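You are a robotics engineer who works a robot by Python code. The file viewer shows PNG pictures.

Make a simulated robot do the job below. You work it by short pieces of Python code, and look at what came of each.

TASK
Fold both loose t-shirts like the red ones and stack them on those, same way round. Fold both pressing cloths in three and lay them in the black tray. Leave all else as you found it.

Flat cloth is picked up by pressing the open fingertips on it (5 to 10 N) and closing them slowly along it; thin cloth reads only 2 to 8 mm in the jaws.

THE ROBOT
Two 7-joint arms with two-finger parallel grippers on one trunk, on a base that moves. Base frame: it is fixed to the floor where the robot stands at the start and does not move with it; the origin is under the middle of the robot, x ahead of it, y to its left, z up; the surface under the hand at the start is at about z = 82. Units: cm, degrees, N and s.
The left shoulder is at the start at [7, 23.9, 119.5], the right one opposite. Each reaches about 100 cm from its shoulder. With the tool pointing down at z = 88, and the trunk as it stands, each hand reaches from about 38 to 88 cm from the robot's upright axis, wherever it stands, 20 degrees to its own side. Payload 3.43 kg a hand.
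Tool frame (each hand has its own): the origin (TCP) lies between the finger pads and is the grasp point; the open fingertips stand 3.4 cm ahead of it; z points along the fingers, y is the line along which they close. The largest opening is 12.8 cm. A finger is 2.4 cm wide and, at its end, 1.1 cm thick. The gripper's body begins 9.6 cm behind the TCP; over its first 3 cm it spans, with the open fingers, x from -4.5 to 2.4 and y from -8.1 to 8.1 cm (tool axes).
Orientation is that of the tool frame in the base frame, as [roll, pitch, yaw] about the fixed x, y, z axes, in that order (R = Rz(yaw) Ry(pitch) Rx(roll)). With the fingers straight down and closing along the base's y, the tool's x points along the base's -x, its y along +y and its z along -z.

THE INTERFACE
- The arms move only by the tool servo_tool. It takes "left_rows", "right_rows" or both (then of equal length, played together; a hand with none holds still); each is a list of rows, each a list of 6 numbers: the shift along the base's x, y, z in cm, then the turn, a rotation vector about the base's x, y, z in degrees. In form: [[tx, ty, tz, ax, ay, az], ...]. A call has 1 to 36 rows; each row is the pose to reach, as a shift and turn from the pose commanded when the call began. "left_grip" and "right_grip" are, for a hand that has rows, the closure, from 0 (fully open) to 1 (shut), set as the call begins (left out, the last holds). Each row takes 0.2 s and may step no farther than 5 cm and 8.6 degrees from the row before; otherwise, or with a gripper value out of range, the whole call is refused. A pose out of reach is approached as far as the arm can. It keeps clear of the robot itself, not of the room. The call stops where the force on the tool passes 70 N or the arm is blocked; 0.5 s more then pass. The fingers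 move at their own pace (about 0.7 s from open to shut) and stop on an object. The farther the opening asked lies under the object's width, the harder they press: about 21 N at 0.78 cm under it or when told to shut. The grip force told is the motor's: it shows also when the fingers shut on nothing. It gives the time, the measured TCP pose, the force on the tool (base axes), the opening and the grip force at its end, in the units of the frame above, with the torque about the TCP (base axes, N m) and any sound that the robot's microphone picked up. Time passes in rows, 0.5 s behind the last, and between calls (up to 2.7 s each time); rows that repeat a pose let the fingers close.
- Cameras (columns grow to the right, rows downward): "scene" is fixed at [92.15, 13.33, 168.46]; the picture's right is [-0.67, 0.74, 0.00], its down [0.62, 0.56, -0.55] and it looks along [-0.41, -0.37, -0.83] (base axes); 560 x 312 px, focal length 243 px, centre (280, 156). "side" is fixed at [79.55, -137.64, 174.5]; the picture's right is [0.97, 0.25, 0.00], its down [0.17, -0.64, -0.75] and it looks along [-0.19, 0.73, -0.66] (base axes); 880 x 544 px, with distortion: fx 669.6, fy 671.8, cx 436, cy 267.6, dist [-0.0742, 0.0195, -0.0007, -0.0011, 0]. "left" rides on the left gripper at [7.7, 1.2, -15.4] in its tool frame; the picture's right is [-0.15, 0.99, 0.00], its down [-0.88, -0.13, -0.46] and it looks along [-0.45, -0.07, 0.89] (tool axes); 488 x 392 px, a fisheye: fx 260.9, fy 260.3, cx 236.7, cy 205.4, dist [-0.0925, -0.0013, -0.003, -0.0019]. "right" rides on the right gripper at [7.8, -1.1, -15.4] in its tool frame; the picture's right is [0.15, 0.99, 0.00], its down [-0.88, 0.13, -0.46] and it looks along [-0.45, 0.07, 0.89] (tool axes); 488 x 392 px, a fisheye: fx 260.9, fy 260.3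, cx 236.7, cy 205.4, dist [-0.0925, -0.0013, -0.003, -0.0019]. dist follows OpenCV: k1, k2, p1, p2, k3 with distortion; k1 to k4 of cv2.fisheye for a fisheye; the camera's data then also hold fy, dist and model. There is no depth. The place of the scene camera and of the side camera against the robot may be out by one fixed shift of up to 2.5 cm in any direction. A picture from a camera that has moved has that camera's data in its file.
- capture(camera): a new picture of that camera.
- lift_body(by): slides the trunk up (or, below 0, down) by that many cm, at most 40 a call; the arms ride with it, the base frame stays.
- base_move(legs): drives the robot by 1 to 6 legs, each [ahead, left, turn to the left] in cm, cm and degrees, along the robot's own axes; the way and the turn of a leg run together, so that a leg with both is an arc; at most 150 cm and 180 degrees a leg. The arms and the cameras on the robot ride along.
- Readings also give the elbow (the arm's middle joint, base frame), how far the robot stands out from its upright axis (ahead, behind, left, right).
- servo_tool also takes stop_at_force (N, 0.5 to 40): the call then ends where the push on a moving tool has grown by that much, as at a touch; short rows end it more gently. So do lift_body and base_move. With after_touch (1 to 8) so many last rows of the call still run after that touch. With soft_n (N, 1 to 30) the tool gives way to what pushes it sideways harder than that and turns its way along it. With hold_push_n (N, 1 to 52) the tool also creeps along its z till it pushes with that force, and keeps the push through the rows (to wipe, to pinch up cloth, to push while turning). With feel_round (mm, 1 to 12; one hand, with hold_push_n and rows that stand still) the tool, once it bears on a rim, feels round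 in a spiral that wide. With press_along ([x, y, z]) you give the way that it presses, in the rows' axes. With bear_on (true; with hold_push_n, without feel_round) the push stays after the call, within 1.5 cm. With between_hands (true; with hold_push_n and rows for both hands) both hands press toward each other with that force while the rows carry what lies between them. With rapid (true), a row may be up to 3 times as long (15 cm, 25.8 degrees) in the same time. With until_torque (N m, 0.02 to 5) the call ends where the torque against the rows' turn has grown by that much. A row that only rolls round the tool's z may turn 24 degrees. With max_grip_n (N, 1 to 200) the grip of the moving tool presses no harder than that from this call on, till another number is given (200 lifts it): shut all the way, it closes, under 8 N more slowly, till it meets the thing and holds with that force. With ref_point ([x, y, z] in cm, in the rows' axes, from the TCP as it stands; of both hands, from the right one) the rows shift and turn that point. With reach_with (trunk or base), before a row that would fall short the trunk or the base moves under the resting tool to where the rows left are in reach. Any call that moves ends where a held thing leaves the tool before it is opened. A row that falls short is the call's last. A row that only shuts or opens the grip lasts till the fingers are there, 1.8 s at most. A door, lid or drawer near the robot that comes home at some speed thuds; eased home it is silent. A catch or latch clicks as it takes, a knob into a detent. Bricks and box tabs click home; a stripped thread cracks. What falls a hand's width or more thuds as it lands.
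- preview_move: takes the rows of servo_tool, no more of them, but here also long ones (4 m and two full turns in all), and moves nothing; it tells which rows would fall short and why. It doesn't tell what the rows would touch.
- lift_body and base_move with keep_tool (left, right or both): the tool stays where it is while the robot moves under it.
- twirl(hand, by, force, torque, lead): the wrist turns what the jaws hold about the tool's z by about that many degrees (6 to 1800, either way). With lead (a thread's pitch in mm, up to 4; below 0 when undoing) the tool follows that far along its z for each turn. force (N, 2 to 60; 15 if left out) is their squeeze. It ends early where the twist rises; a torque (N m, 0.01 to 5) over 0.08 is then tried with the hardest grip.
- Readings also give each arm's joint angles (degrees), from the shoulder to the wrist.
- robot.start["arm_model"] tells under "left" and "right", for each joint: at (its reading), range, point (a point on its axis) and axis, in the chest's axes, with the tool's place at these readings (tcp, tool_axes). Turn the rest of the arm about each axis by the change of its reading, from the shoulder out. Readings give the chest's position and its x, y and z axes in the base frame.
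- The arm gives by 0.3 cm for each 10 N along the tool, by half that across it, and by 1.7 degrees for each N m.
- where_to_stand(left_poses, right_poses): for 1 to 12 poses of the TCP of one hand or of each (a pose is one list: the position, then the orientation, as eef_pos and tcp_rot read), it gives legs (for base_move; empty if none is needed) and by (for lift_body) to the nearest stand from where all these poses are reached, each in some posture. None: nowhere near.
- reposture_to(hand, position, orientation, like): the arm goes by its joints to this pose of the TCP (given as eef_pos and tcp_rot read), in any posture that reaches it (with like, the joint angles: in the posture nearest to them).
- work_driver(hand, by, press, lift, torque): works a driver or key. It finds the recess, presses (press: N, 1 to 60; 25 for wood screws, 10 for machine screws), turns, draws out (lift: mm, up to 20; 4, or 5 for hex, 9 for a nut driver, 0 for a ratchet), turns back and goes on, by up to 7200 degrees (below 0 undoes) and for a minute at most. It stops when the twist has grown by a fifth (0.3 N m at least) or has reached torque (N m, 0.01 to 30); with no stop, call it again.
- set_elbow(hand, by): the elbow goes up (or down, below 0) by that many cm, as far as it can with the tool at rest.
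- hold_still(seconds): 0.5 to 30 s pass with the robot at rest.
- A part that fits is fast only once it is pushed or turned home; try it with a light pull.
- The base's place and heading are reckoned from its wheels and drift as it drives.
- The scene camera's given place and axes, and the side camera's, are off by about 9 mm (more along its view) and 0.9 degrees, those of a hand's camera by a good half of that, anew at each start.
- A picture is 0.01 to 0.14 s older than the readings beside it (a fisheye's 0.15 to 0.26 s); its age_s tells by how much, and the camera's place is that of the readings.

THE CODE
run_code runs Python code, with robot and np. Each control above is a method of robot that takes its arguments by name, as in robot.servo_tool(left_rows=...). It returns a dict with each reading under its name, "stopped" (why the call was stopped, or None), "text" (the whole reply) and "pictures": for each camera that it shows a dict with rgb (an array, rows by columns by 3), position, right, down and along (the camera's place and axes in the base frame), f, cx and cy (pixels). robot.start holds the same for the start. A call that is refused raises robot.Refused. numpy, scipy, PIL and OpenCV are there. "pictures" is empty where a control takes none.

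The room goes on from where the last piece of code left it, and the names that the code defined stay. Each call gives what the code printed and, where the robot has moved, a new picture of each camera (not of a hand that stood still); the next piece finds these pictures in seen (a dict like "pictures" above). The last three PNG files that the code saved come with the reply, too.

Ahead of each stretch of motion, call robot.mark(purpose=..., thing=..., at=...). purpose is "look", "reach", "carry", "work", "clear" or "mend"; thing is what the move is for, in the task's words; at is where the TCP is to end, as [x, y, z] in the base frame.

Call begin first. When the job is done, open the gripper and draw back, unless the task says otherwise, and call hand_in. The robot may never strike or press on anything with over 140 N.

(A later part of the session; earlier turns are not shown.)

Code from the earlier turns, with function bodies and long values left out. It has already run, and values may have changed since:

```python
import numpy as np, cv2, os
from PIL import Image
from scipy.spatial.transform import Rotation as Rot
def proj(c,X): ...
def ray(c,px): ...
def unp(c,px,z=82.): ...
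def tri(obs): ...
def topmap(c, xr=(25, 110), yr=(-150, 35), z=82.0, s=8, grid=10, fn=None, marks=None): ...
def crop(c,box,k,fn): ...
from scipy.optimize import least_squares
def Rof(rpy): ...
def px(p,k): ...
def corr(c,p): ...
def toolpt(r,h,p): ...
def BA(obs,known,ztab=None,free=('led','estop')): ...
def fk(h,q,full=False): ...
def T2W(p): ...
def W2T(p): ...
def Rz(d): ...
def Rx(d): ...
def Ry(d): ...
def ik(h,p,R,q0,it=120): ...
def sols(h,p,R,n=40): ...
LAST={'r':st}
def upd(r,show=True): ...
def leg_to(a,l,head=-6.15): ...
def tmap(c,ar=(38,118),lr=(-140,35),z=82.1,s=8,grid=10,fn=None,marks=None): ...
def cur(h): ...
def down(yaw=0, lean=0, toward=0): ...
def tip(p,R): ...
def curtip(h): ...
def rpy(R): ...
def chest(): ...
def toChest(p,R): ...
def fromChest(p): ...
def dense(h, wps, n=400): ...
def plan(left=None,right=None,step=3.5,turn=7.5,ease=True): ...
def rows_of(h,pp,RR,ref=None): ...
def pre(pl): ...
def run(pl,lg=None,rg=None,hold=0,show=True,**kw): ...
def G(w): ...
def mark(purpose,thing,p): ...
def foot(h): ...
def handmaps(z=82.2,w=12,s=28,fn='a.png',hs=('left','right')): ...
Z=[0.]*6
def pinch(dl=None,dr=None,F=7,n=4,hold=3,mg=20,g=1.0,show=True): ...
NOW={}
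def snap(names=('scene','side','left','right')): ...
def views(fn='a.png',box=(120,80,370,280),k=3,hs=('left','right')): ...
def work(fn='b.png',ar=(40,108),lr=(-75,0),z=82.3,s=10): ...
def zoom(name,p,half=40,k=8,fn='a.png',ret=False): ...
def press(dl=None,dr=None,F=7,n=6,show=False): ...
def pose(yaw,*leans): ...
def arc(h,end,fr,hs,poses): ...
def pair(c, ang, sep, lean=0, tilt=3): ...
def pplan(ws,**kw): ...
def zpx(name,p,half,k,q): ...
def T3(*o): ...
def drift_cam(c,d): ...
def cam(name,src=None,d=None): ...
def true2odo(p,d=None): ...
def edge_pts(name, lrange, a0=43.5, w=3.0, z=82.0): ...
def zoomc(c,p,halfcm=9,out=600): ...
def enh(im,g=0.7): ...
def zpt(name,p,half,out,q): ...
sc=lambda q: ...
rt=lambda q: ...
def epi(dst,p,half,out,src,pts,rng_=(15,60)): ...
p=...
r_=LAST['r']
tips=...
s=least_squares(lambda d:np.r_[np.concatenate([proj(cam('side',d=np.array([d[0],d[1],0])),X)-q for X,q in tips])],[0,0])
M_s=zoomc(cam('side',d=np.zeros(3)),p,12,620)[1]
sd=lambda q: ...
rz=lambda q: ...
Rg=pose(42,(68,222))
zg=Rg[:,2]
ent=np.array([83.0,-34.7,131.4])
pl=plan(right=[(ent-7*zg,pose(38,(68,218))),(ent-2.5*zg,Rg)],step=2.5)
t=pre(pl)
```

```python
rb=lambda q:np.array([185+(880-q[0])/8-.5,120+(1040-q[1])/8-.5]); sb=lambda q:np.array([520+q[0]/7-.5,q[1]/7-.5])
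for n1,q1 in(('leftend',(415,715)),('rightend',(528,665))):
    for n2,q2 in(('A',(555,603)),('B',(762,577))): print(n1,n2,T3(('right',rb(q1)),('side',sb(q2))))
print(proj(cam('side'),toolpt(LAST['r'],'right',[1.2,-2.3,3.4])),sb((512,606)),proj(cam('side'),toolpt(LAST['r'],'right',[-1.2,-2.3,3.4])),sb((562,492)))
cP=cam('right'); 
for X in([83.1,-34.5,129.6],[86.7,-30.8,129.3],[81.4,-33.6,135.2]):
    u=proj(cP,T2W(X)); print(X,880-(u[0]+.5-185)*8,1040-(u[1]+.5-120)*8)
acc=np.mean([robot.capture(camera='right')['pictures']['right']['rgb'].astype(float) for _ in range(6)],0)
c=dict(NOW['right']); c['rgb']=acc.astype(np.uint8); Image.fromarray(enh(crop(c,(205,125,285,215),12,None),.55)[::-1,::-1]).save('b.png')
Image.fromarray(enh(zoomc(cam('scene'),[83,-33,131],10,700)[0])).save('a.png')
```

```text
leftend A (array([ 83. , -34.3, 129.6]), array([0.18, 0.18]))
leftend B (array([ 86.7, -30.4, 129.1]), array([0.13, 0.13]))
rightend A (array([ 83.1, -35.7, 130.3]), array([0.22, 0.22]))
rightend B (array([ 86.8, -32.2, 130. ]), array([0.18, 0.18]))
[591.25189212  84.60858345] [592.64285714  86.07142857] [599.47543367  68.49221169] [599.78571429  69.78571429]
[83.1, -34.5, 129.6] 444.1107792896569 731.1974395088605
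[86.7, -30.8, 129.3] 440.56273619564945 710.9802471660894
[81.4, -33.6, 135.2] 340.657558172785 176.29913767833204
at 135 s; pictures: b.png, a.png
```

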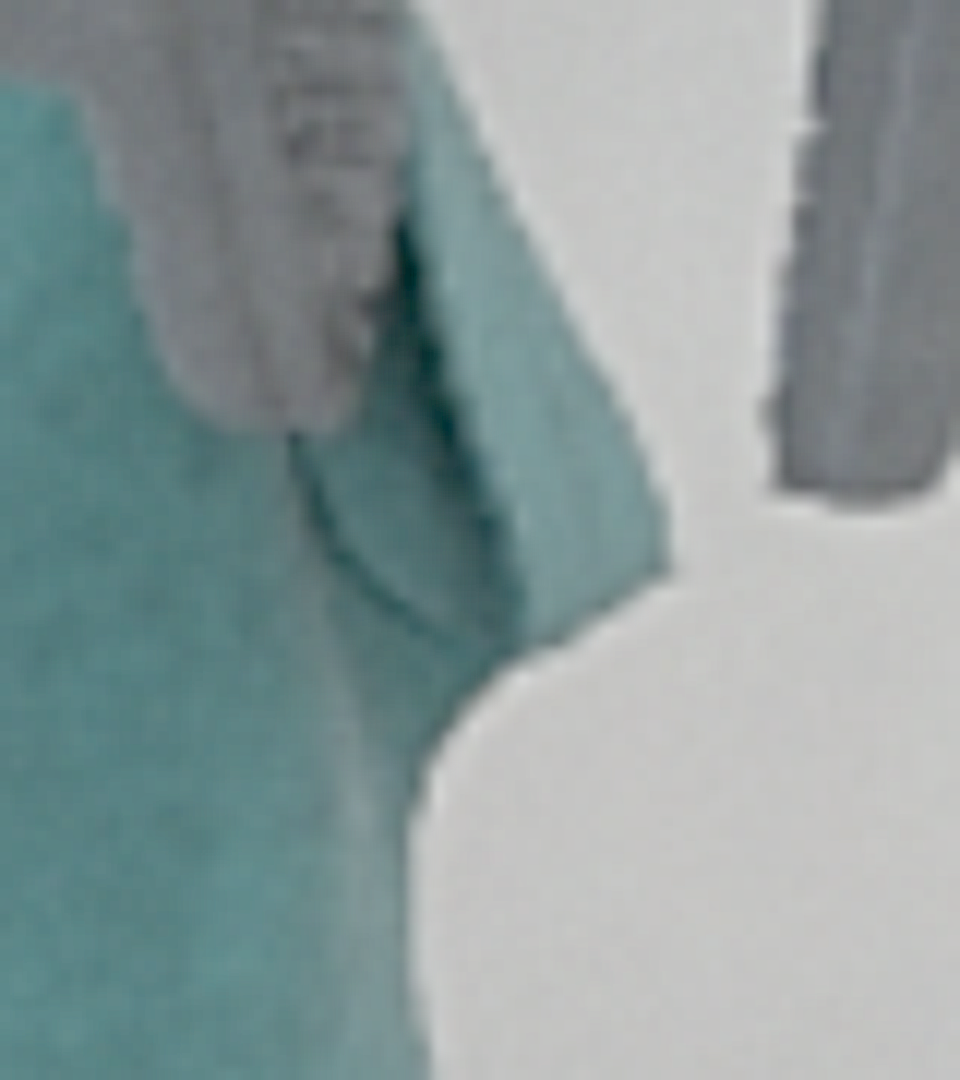

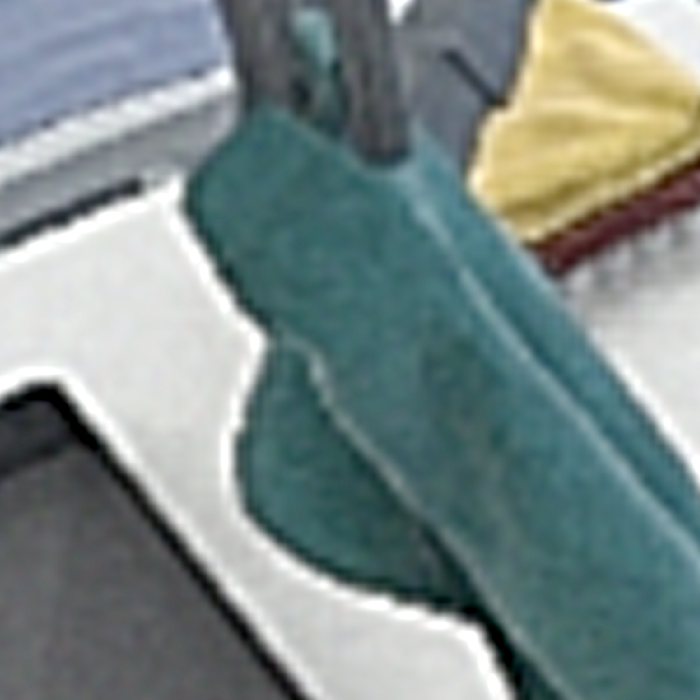

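```python
H1=T3(('right',rb((366,490))),('side',sb((530,480)))); print(H1); H1=H1[0]; A1=np.array([83.0,-34.3,129.6])
u=(H1-A1)/np.linalg.norm(H1-A1); print(u)
zg=np.array([np.cos(np.radians(36))*np.cos(np.radians(18)),np.sin(np.radians(36))*np.cos(np.radians(18)),-np.sin(np.radians(18))])
xg=-(u-zg*(u@zg)); xg/=np.linalg.norm(xg); Rg=np.stack([xg,np.cross(zg,xg),zg],1)
print(np.degrees(Rot.from_matrix(Rg@curtip('right')[1].T).magnitude()),Rg[:,1])
ent=A1+2.3*u-Rg[:,1]*(1.2-0.35)
pl=plan(right=[(ent-1.5*zg,Rg),(ent+2.3*zg,Rg)],step=1.2)
t=pre(pl)
if 'short' not in t:
    mark('reach','teal t-shirt',pl['right'][0][-1]); r=run(pl)
    snap(); crop(NOW['side'],(520,0,660,130),7,'a.png'); Image.fromarray(enh(crop(NOW['right'],(185,120,295,250),8,None),.55)[::-1,::-1]).save('b.png')
```

```text
(array([ 82.1, -34. , 131.9]), array([0.13, 0.13]))
[-0.36174054  0.12058018  0.92444805]
20.05354421516835 [-0.63831172  0.69068853 -0.33986396]
rows 7 | every row is in reach
stopped: None | t 136.3
  left T [ 80.34 -29.04 141.19] rot [-163.3, -11.1, -117.9] F [-0.4, -0.6, -0.8] gap 0.65 gf 13.3 q [115, 25, -77, 78, 107, -96, 129]
  right T [ 81.93 -35.21 132.34] rot [-132.2, 62.6, -98.9] F [0.8, 1.1, -1.6] gap 2.42 gf 0.1 q [84, 30, -66, 120, 38, -66, 36]
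   right joints allow a turn about the tool's z of: [200.0, -300.0] | robot x, y, heading: [10.45, -38.81, -5.8] | chest position: [10.99, -38.85, 130.37]
at 136 s; pictures: scene, right, side, a.png, b.png
```

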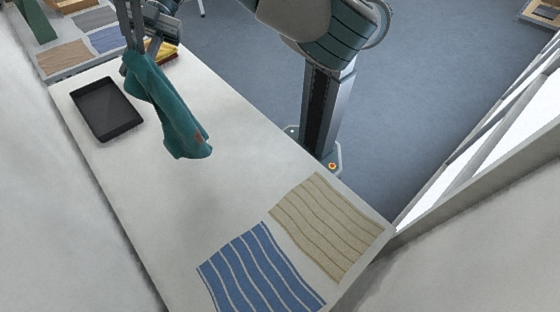

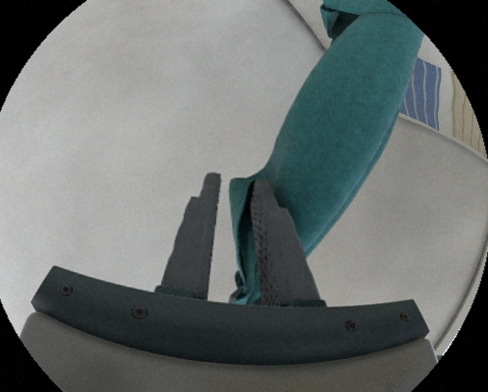

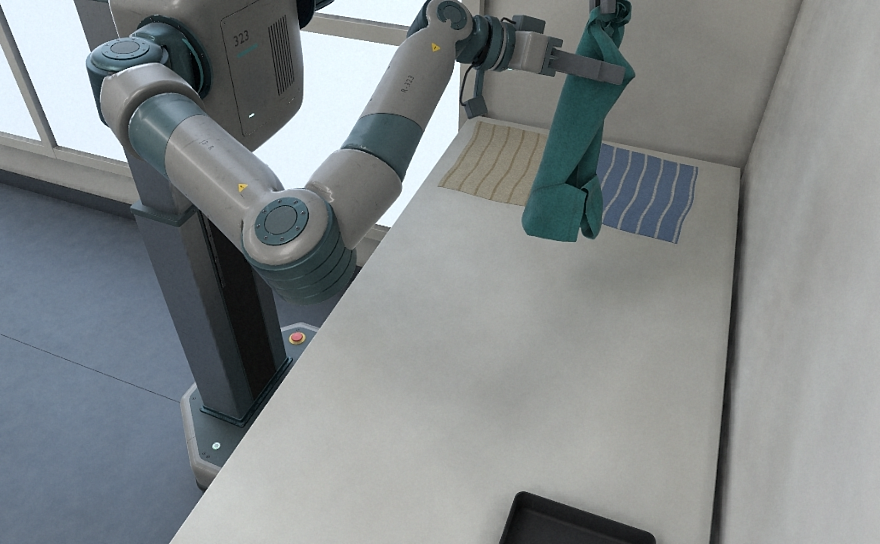

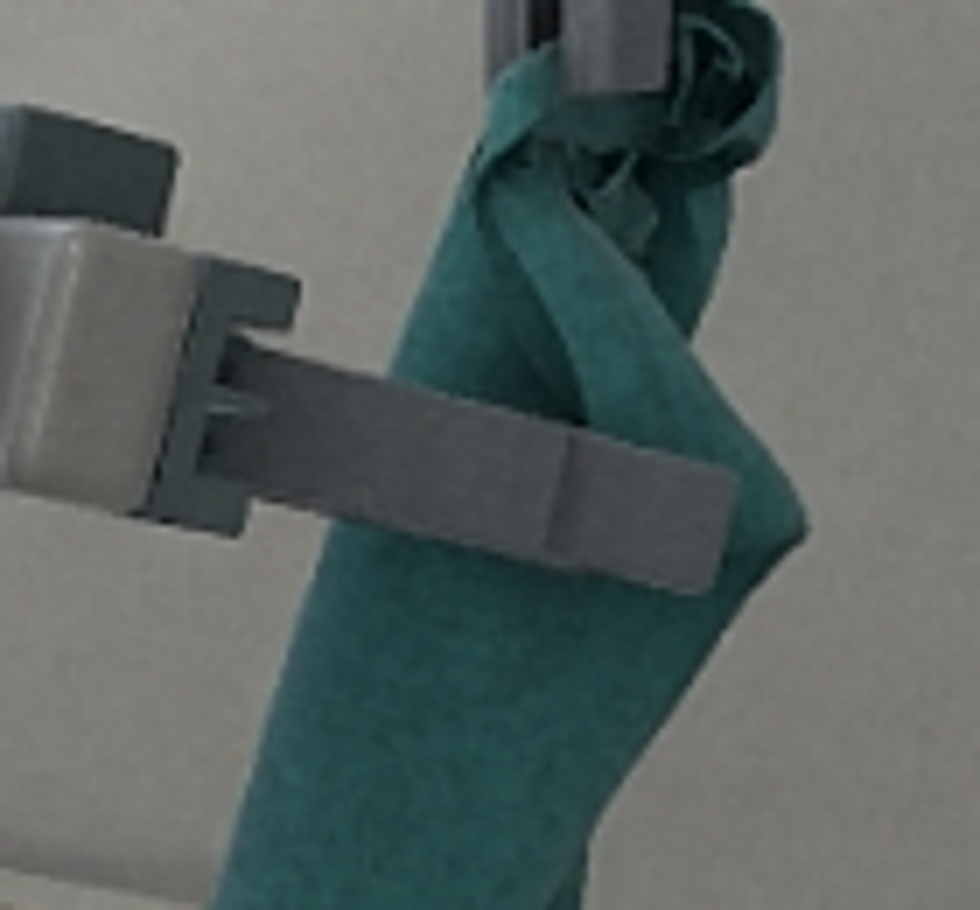

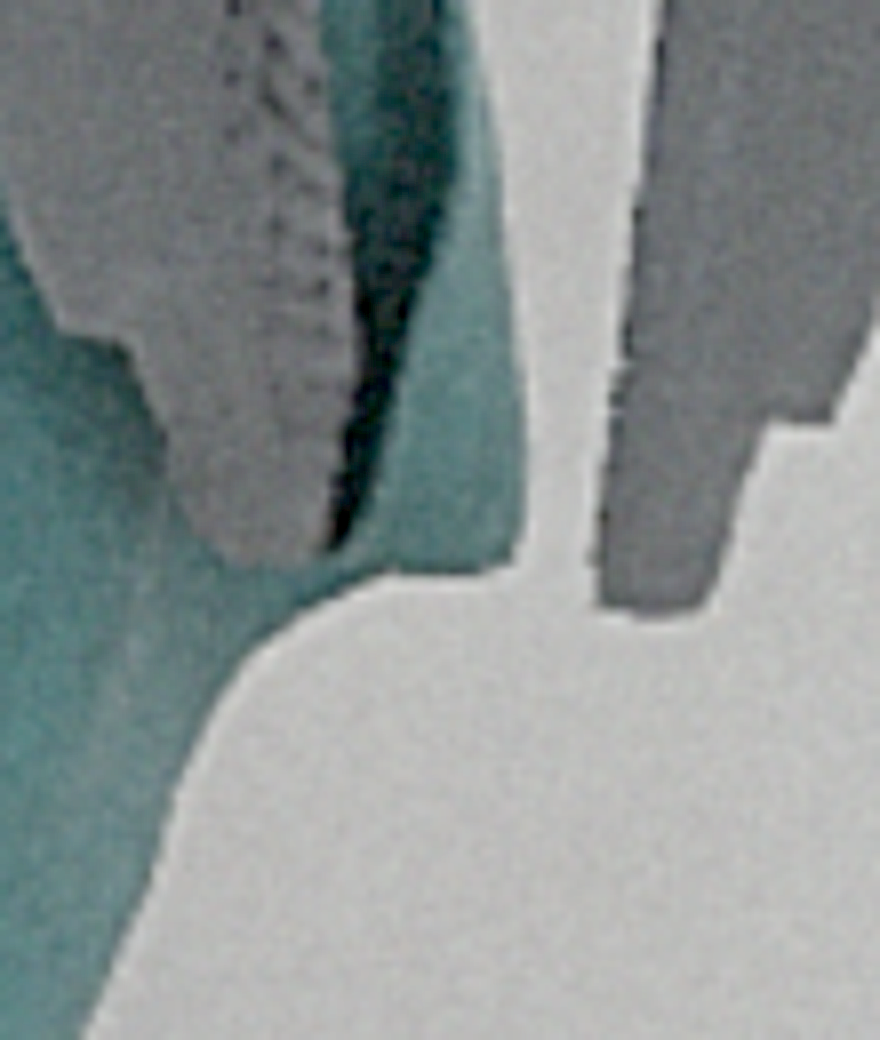

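```python
p0,R0=curtip('right')
pl=plan(right=[(p0+0.7*R0[:,2]-0.4*R0[:,0]+0.3*R0[:,1],R0)],step=1.0,ease=False)
mark('reach','teal t-shirt',pl['right'][0][-1]); r=run(pl,show=False)
r=upd(robot.servo_tool(right_rows=[Z],right_grip=1.0,max_grip_n=200))
snap(); crop(NOW['side'],(520,0,660,130),7,'a.png'); Image.fromarray(enh(crop(NOW['right'],(185,120,295,250),8,None),.55)[::-1,::-1]).save('b.png')
```

```text
stopped: None | t 137.7
  left T [ 80.34 -29.03 141.19] rot [-163.3, -11.1, -117.9] F [-0.6, -0.3, -0.6] gap 0.65 gf 13.0 q [115, 25, -77, 78, 107, -96, 129]
  right T [ 82.28 -34.4  132.35] rot [-132.4, 62.6, -99.0] F [1.5, 0.9, -1.5] gap 0.21 gf 20.6 q [84, 29, -66, 119, 38, -66, 36]
   right joints allow a turn about the tool's z of: [200.0, -300.0] | robot x, y, heading: [10.45, -38.81, -5.8] | chest position: [10.99, -38.85, 130.37]
at 138 s; pictures: scene, right, side, a.png, b.png
```

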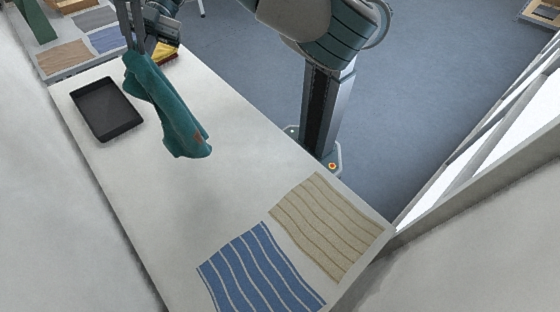

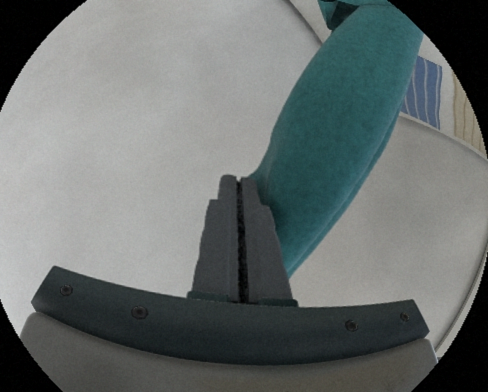

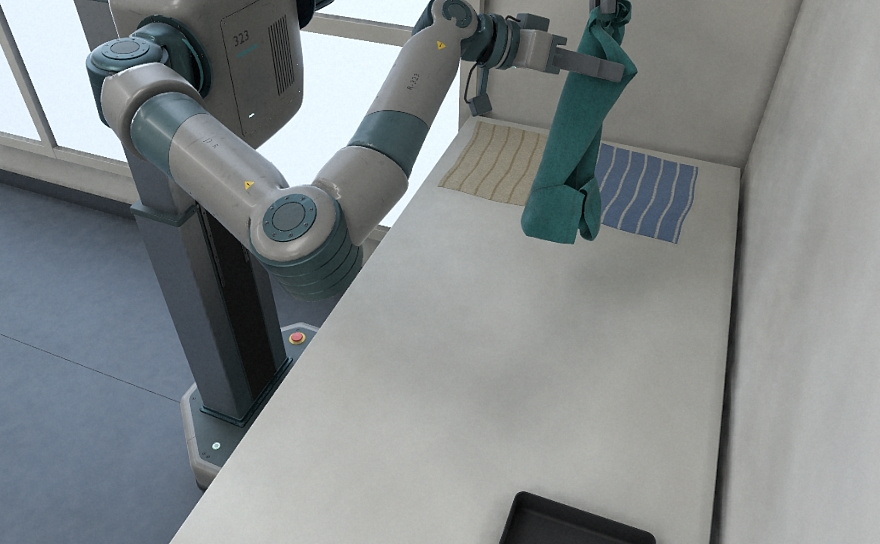

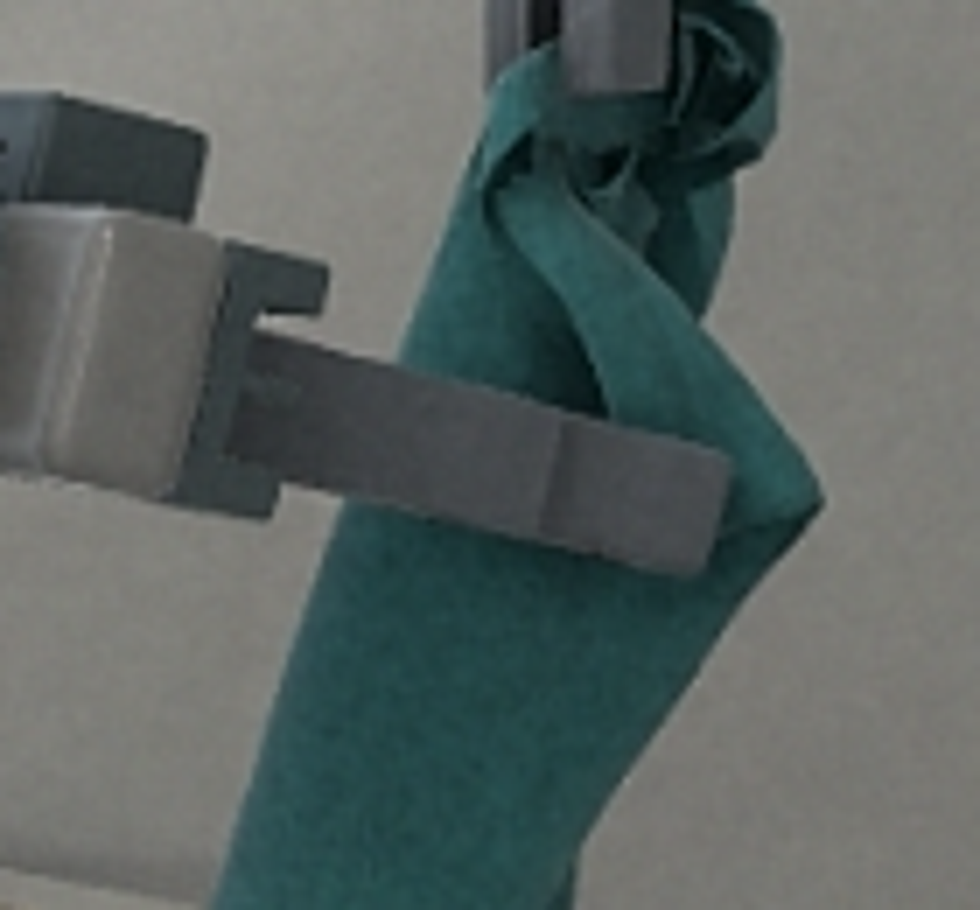

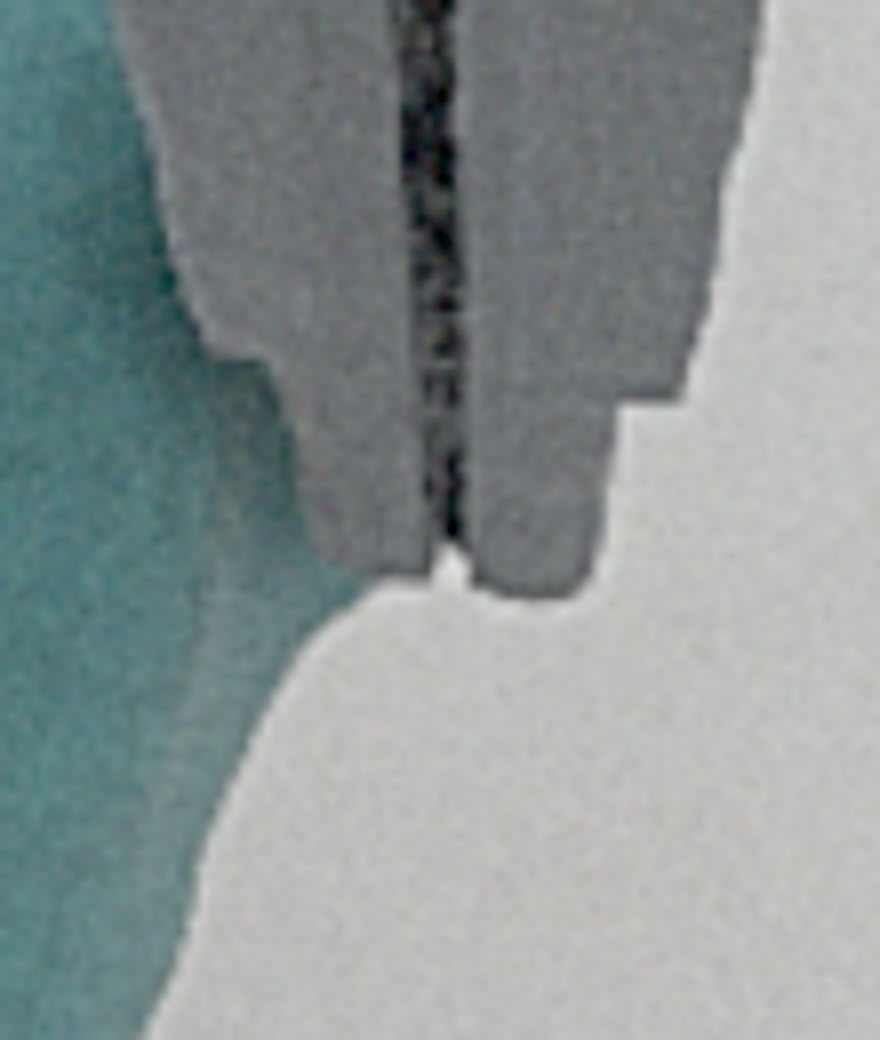

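```python
pl=plan(left=[([81,-29,134.5],pose(60,(30,110)))],right=[([83,-37,137],pose(55,(55,235)))],step=2.0,turn=6)
t=pre(pl)
if 'short' not in t:
    mark('carry','teal t-shirt',pl['right'][0][-1]); r=run(pl)
    snap(); crop(NOW['side'],(520,0,680,130),6,'a.png'); Image.fromarray(enh(crop(NOW['right'],(160,80,340,250),5,None),.55)[::-1,::-1]).save('b.png')
```

```text
rows 6 | every row is in reach
stopped: None | t 141.1
  left T [ 80.41 -27.43 137.47] rot [-156.3, -19.0, -129.8] F [-0.1, -1.6, 0.6] gap 0.65 gf 13.3 q [106, 32, -72, 85, 109, -88, 119]
  right T [ 81.45 -39.28 138.97] rot [-179.7, 55.0, -130.8] F [0.8, 1.1, -2.4] gap 0.2 gf 21.1 q [95, 33, -60, 103, 85, -68, 18]
   left joints allow a turn about the tool's z of: [290.0, -60.0] | right joints allow a turn about the tool's z of: [150.0, -190.0] | robot x, y, heading: [10.45, -38.81, -5.8] | chest position: [10.98, -38.86, 130.45]
at 141 s; pictures: scene, right, left, side, a.png, b.png
```

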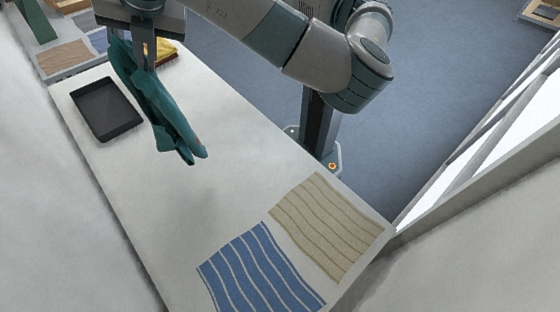

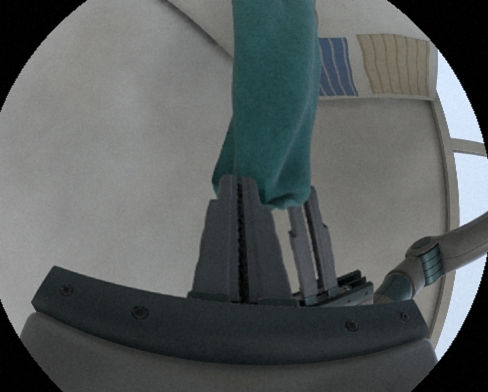

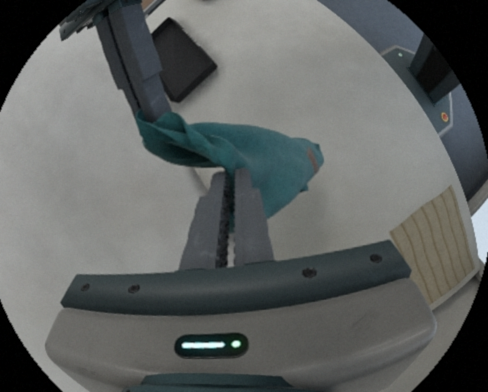

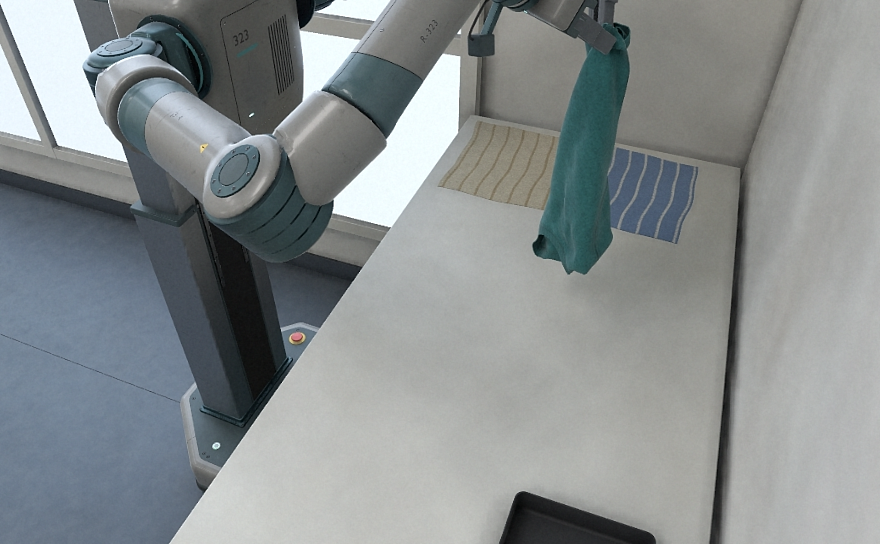

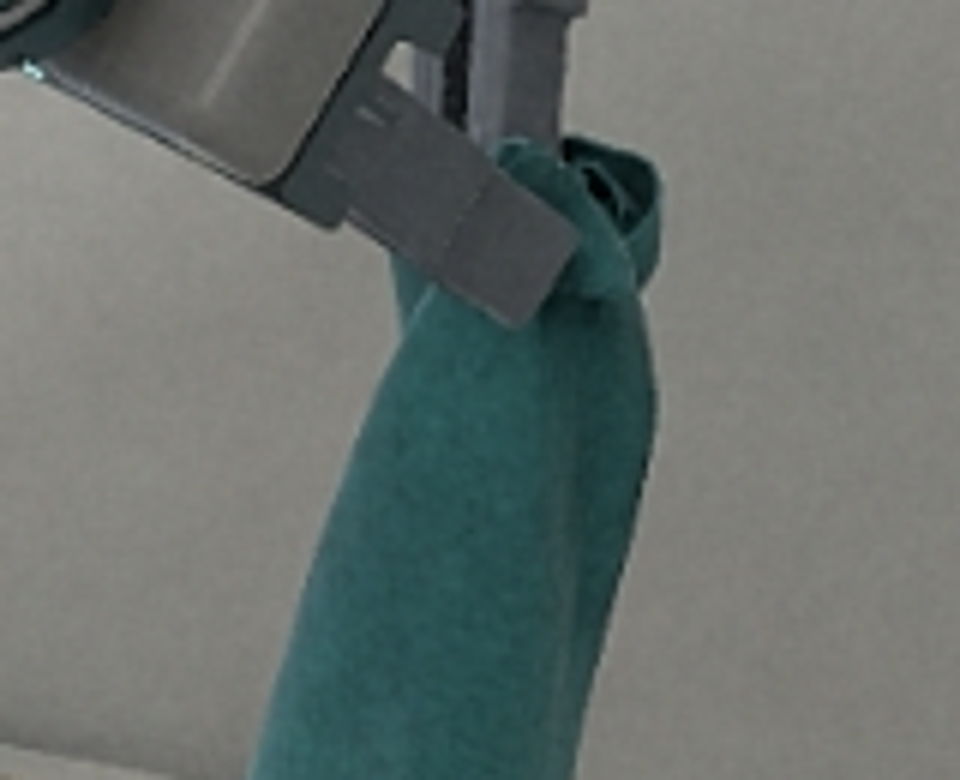

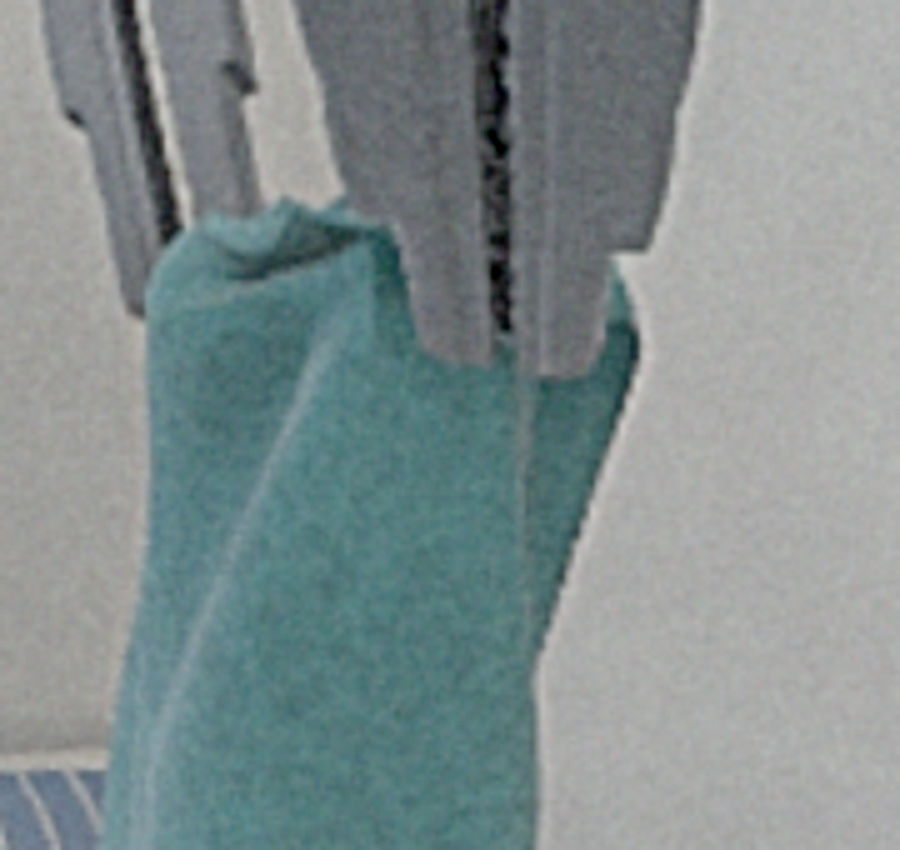

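```python
pl=plan(left=[([80,-26,136.5],pose(55,(32,110))),([76,-17,131],pose(5,(45,120))),([70,-16,119],pose(-55,(62,125)))],
        right=[([83,-37.3,137.3],pose(55,(55,235))),([82,-39,141],pose(62,(52,242))),([80,-41,143],pose(72,(48,252)))],step=3.5,turn=7.5)
t=pre(pl)
if 'short' not in t:
    mark('reach','teal t-shirt',pl['left'][0][-1]); r=run(pl,lg=G(4),hold=3)
    snap(); p=curtip('right')[0]-[0,0,27]
    Image.fromarray(np.hstack([enh(zoomc(cam('left'),p,24,620)[0])[::-1,::-1],enh(zoomc(cam('side'),p,30,620)[0]),enh(zoomc(cam('scene'),p,30,620)[0])])).save('a.png')
```

```text
rows 18 | every row is in reach
stopped: None | t 149.0
  left T [ 68.26 -13.56 120.55] rot [179.7, 62.1, 118.6] F [-1.6, -0.7, 0.5] gap 3.94 gf 0.1 q [65, 77, -59, 131, 94, -37, -4]
  right T [ 79.15 -43.42 145.33] rot [-179.9, 47.7, -114.4] F [1.0, 1.4, -2.0] gap 0.2 gf 20.5 q [100, 31, -54, 88, 106, -83, -7]
   left joints allow a turn about the tool's z of: [160.0, -170.0] | right joints allow a turn about the tool's z of: [210.0, -160.0] | robot x, y, heading: [10.45, -38.81, -5.8] | chest position: [10.88, -38.74, 130.31]
at 149 s; pictures: scene, right, left, side, a.png
```

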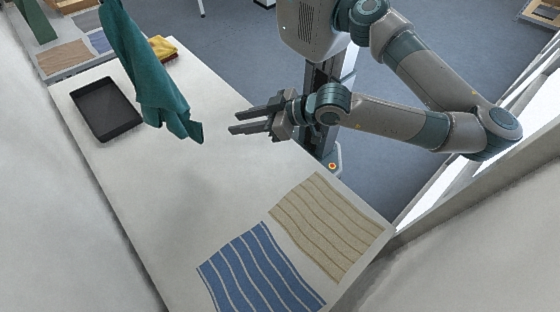

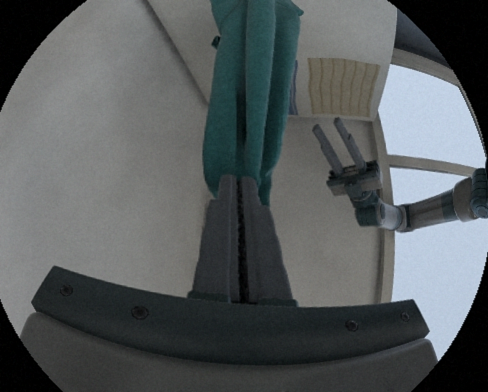

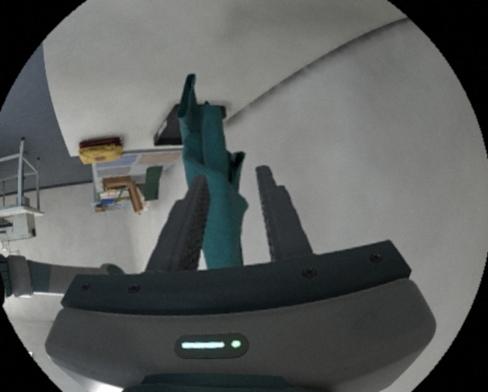

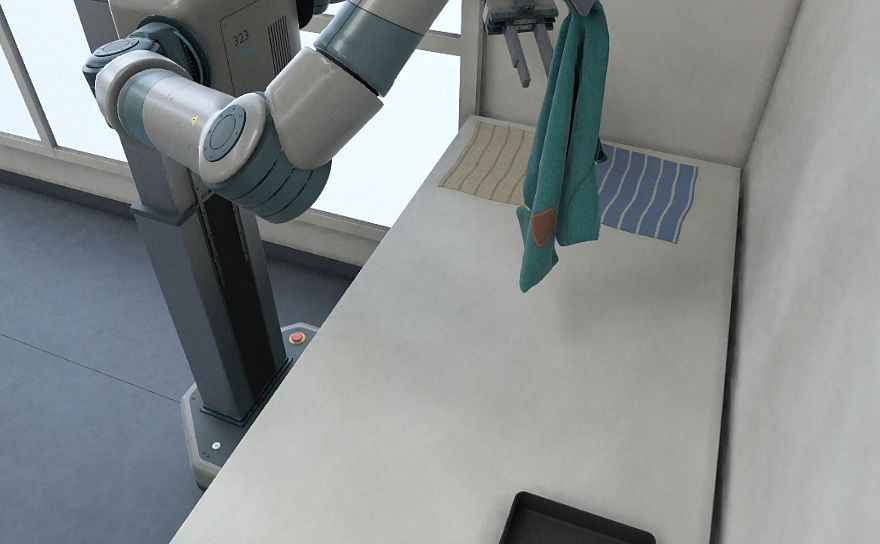

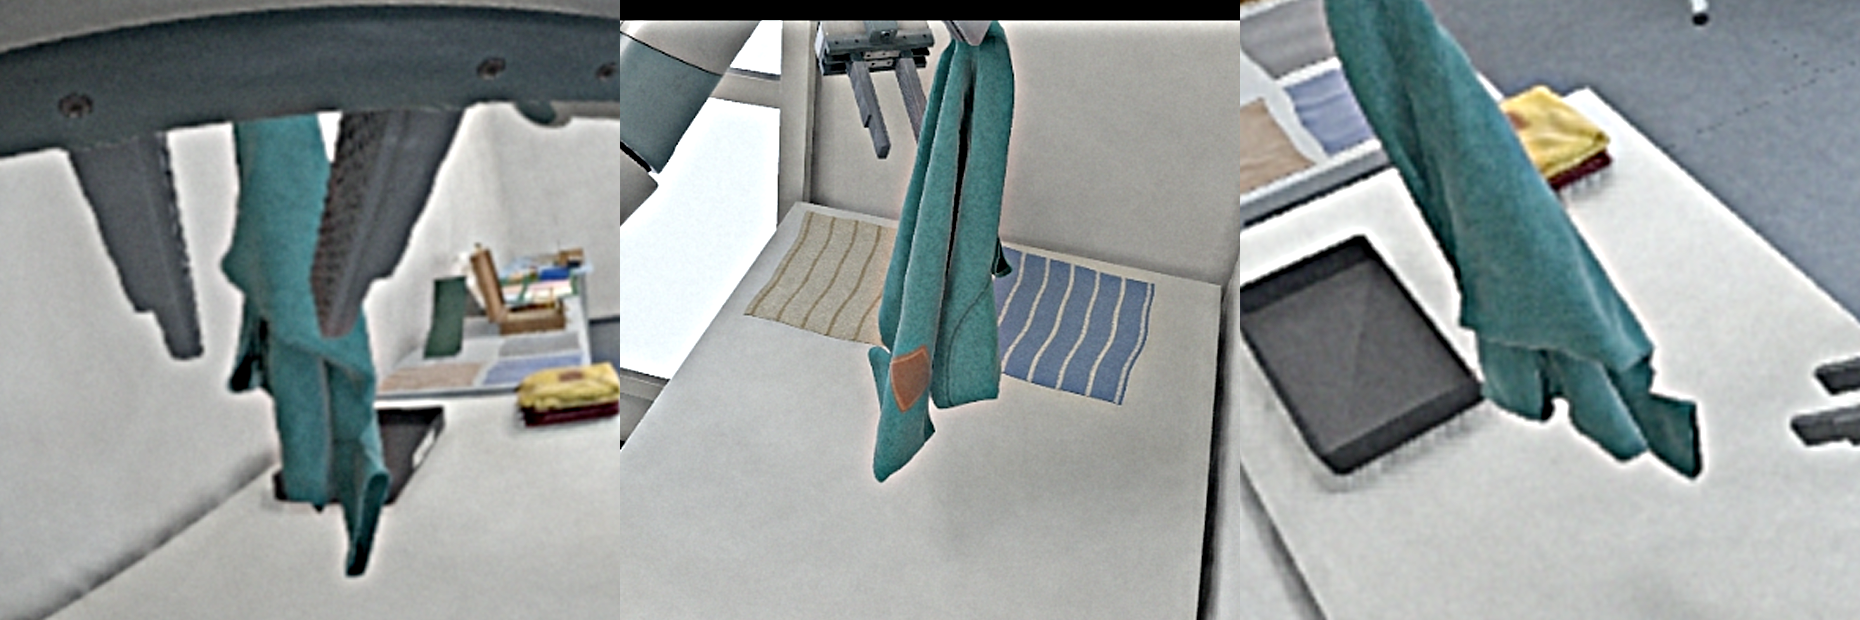

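```python
def avg(name,n=6):
    c=dict(NOW[name]); c['rgb']=np.mean([robot.capture(camera=name)['pictures'][name]['rgb'].astype(float) for _ in range(n)],0).astype(np.uint8); NOW[name]=c
for n in('left','scene','side','right'): avg(n)
Image.fromarray(enh(crop(NOW['left'],(160,60,280,280),6,None),.5)[::-1,::-1]).save('a.png')
Image.fromarray(enh(crop(NOW['scene'],(90,0,220,150),8,None),.55)).save('b.png')
Image.fromarray(np.hstack([enh(crop(NOW['side'],(500,0,630,300),4,None),.55),enh(crop(NOW['right'],(190,0,320,200),6,None),.55)[::-1,::-1]])).save('c.png')
```

```text
at 150 s; pictures: a.png, b.png, c.png
```

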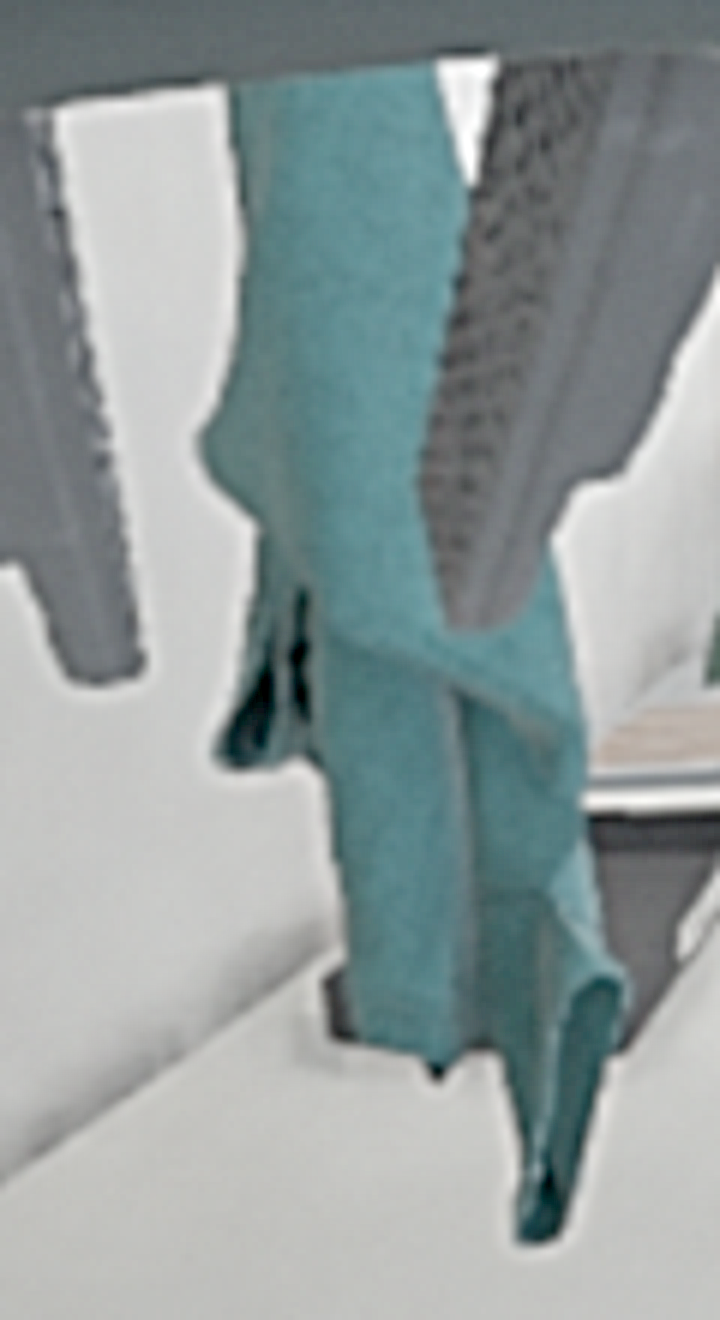

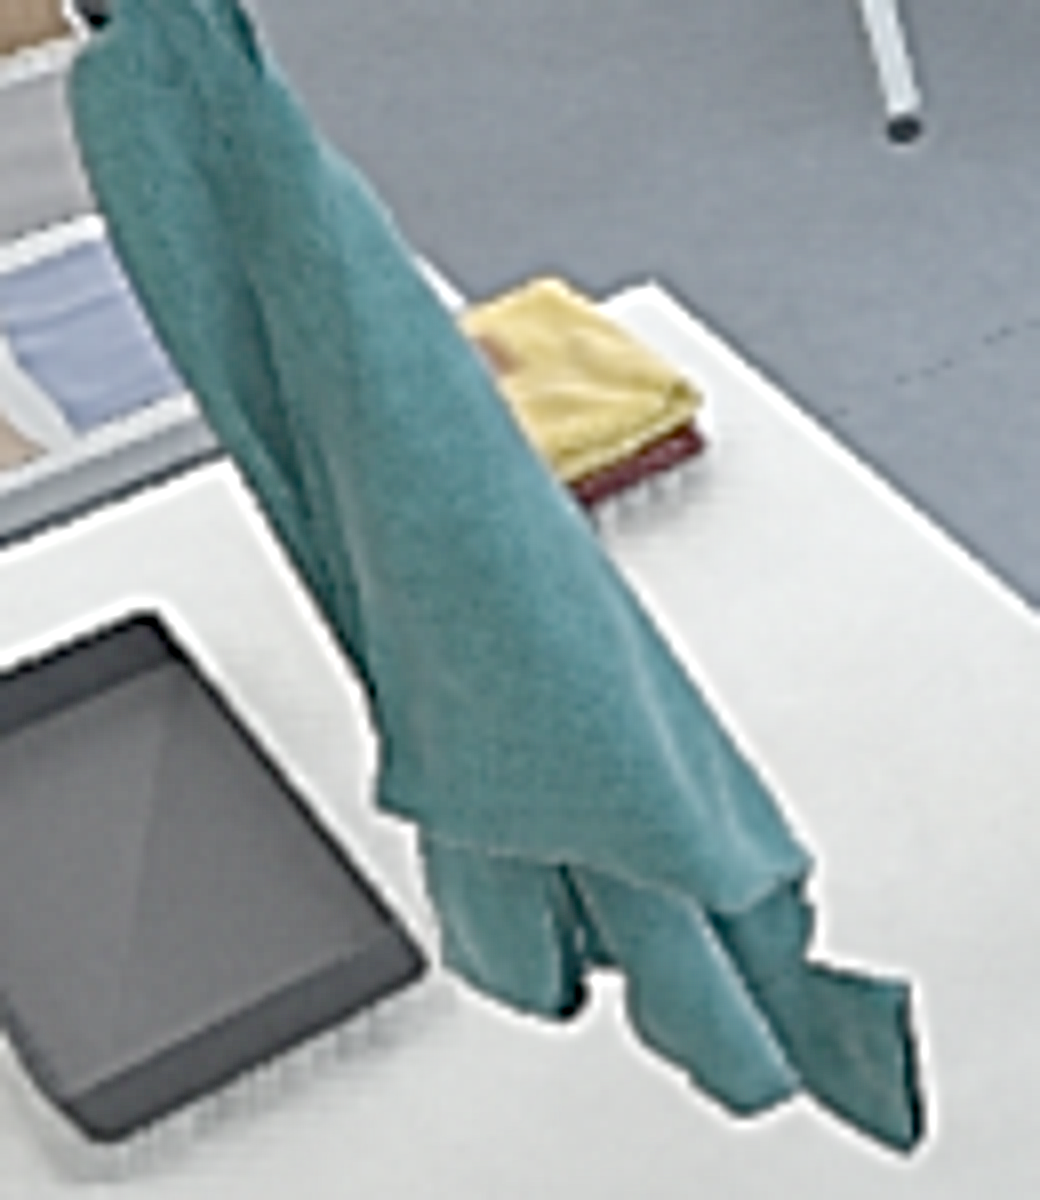

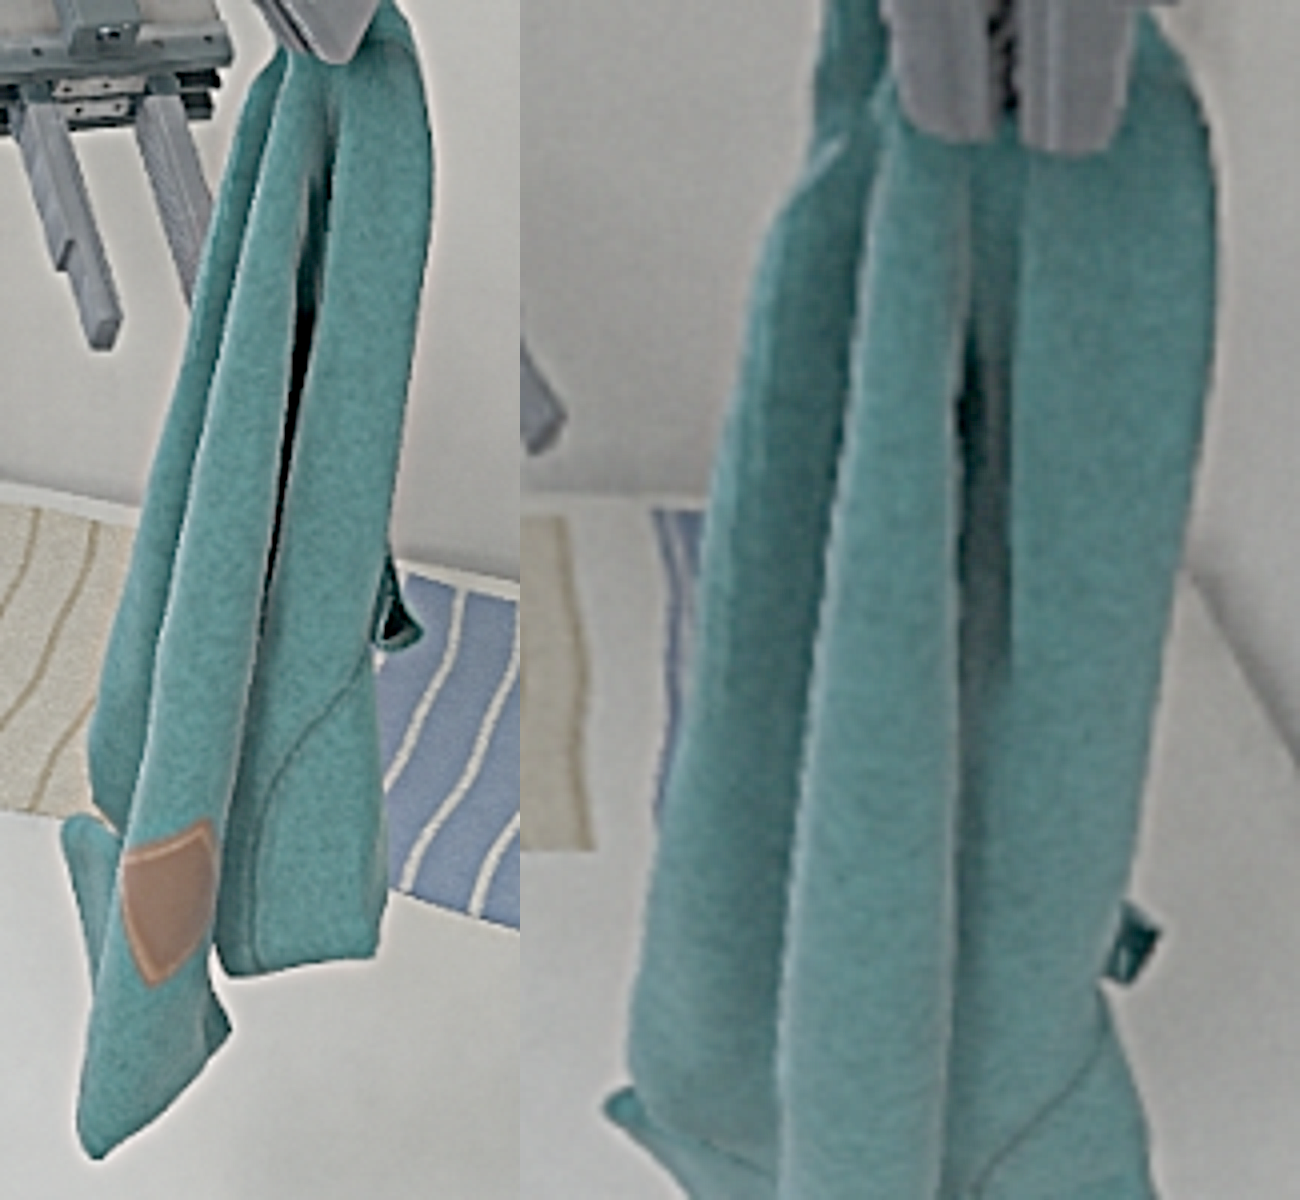

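```python
L_=lambda q:np.array([160+(720-q[0])/6-.5,60+(1320-q[1])/6-.5]); C_=lambda q:np.array([90+q[0]/8-.5,q[1]/8-.5]); S_=lambda q:np.array([500+q[0]/4-.5,q[1]/4-.5]); R_=lambda q:np.array([190+(1300-q[0])/6-.5,(1200-q[1])/6-.5])
print(curtip('right')[0],curtip('left')[0])
for nm,q in(('Llow',(217,765)),('Lbump',(198,450)),('Lseam',(330,640)),('Lpit',(580,735))):
    print(nm,'scene corner',T3(('left',L_(q)),('scene',C_((380,805)))),'side nub',T3(('left',L_(q)),('side',S_((422,635)))),'right nub',T3(('left',L_(q)),('right',R_((1160,932)))))
print('side-right',T3(('side',S_((422,635))),('right',R_((1160,932)))),'side-scene',T3(('side',S_((422,635))),('scene',C_((380,805)))))
print('pit',T3(('left',L_((580,735))),('scene',C_((810,865)))),T3(('left',L_((545,745))),('scene',C_((735,910)))))
print('check scene on left finger',proj(cam('scene'),toolpt(LAST['r'],'left',[0,2.5,3.4])),proj(cam('scene'),toolpt(LAST['r'],'left',[0,-2.5,3.4])))
crop(NOW['scene'],(220,100,290,150),12,'a.png');
```

```text
[ 79.94040429 -41.03432069 143.04176094] [ 69.98240028 -16.01443648 118.95906044]
Llow scene corner (array([ 87.6, -44.7, 111.7]), array([3.76, 3.76])) side nub (array([ 83.5, -30.2, 113.5]), array([2.54, 2.54])) right nub (array([ 86.7, -34.8, 112.4]), array([2.7, 2.7]))
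Lbump scene corner (array([ 86.2, -39.2, 120.1]), array([0.14, 0.14])) side nub (array([ 86. , -38.7, 120.4]), array([0.28, 0.28])) right nub (array([ 86. , -38.7, 120.4]), array([0.31, 0.31]))
Lseam scene corner (array([ 86.2, -47.5, 113.1]), array([0.74, 0.74])) side nub (array([ 83.2, -35.1, 116.1]), array([3.27, 3.27])) right nub (array([ 84.7, -37.7, 115.9]), array([3.41, 3.41]))
Lpit scene corner (array([ 84.1, -62.2, 104.1]), array([1.31, 1.31])) side nub (array([ 79.3, -33.1, 114. ]), array([6.92, 6.92])) right nub (array([ 81. , -38. , 114.2]), array([7.39, 7.39]))
side-right (array([ 86.2, -38.6, 120.5]), array([0.03, 0.03])) side-scene (array([ 86.3, -38.5, 120.5]), array([0.06, 0.06]))
pit (array([ 73.8, -36.5, 111.2]), array([0.39, 0.39])) (array([ 76.4, -38.6, 109.8]), array([1.18, 1.18]))
check scene on left finger [231.02043876 126.50455028] [237.14429544 112.83689819]
at 150 s; pictures: a.png
```

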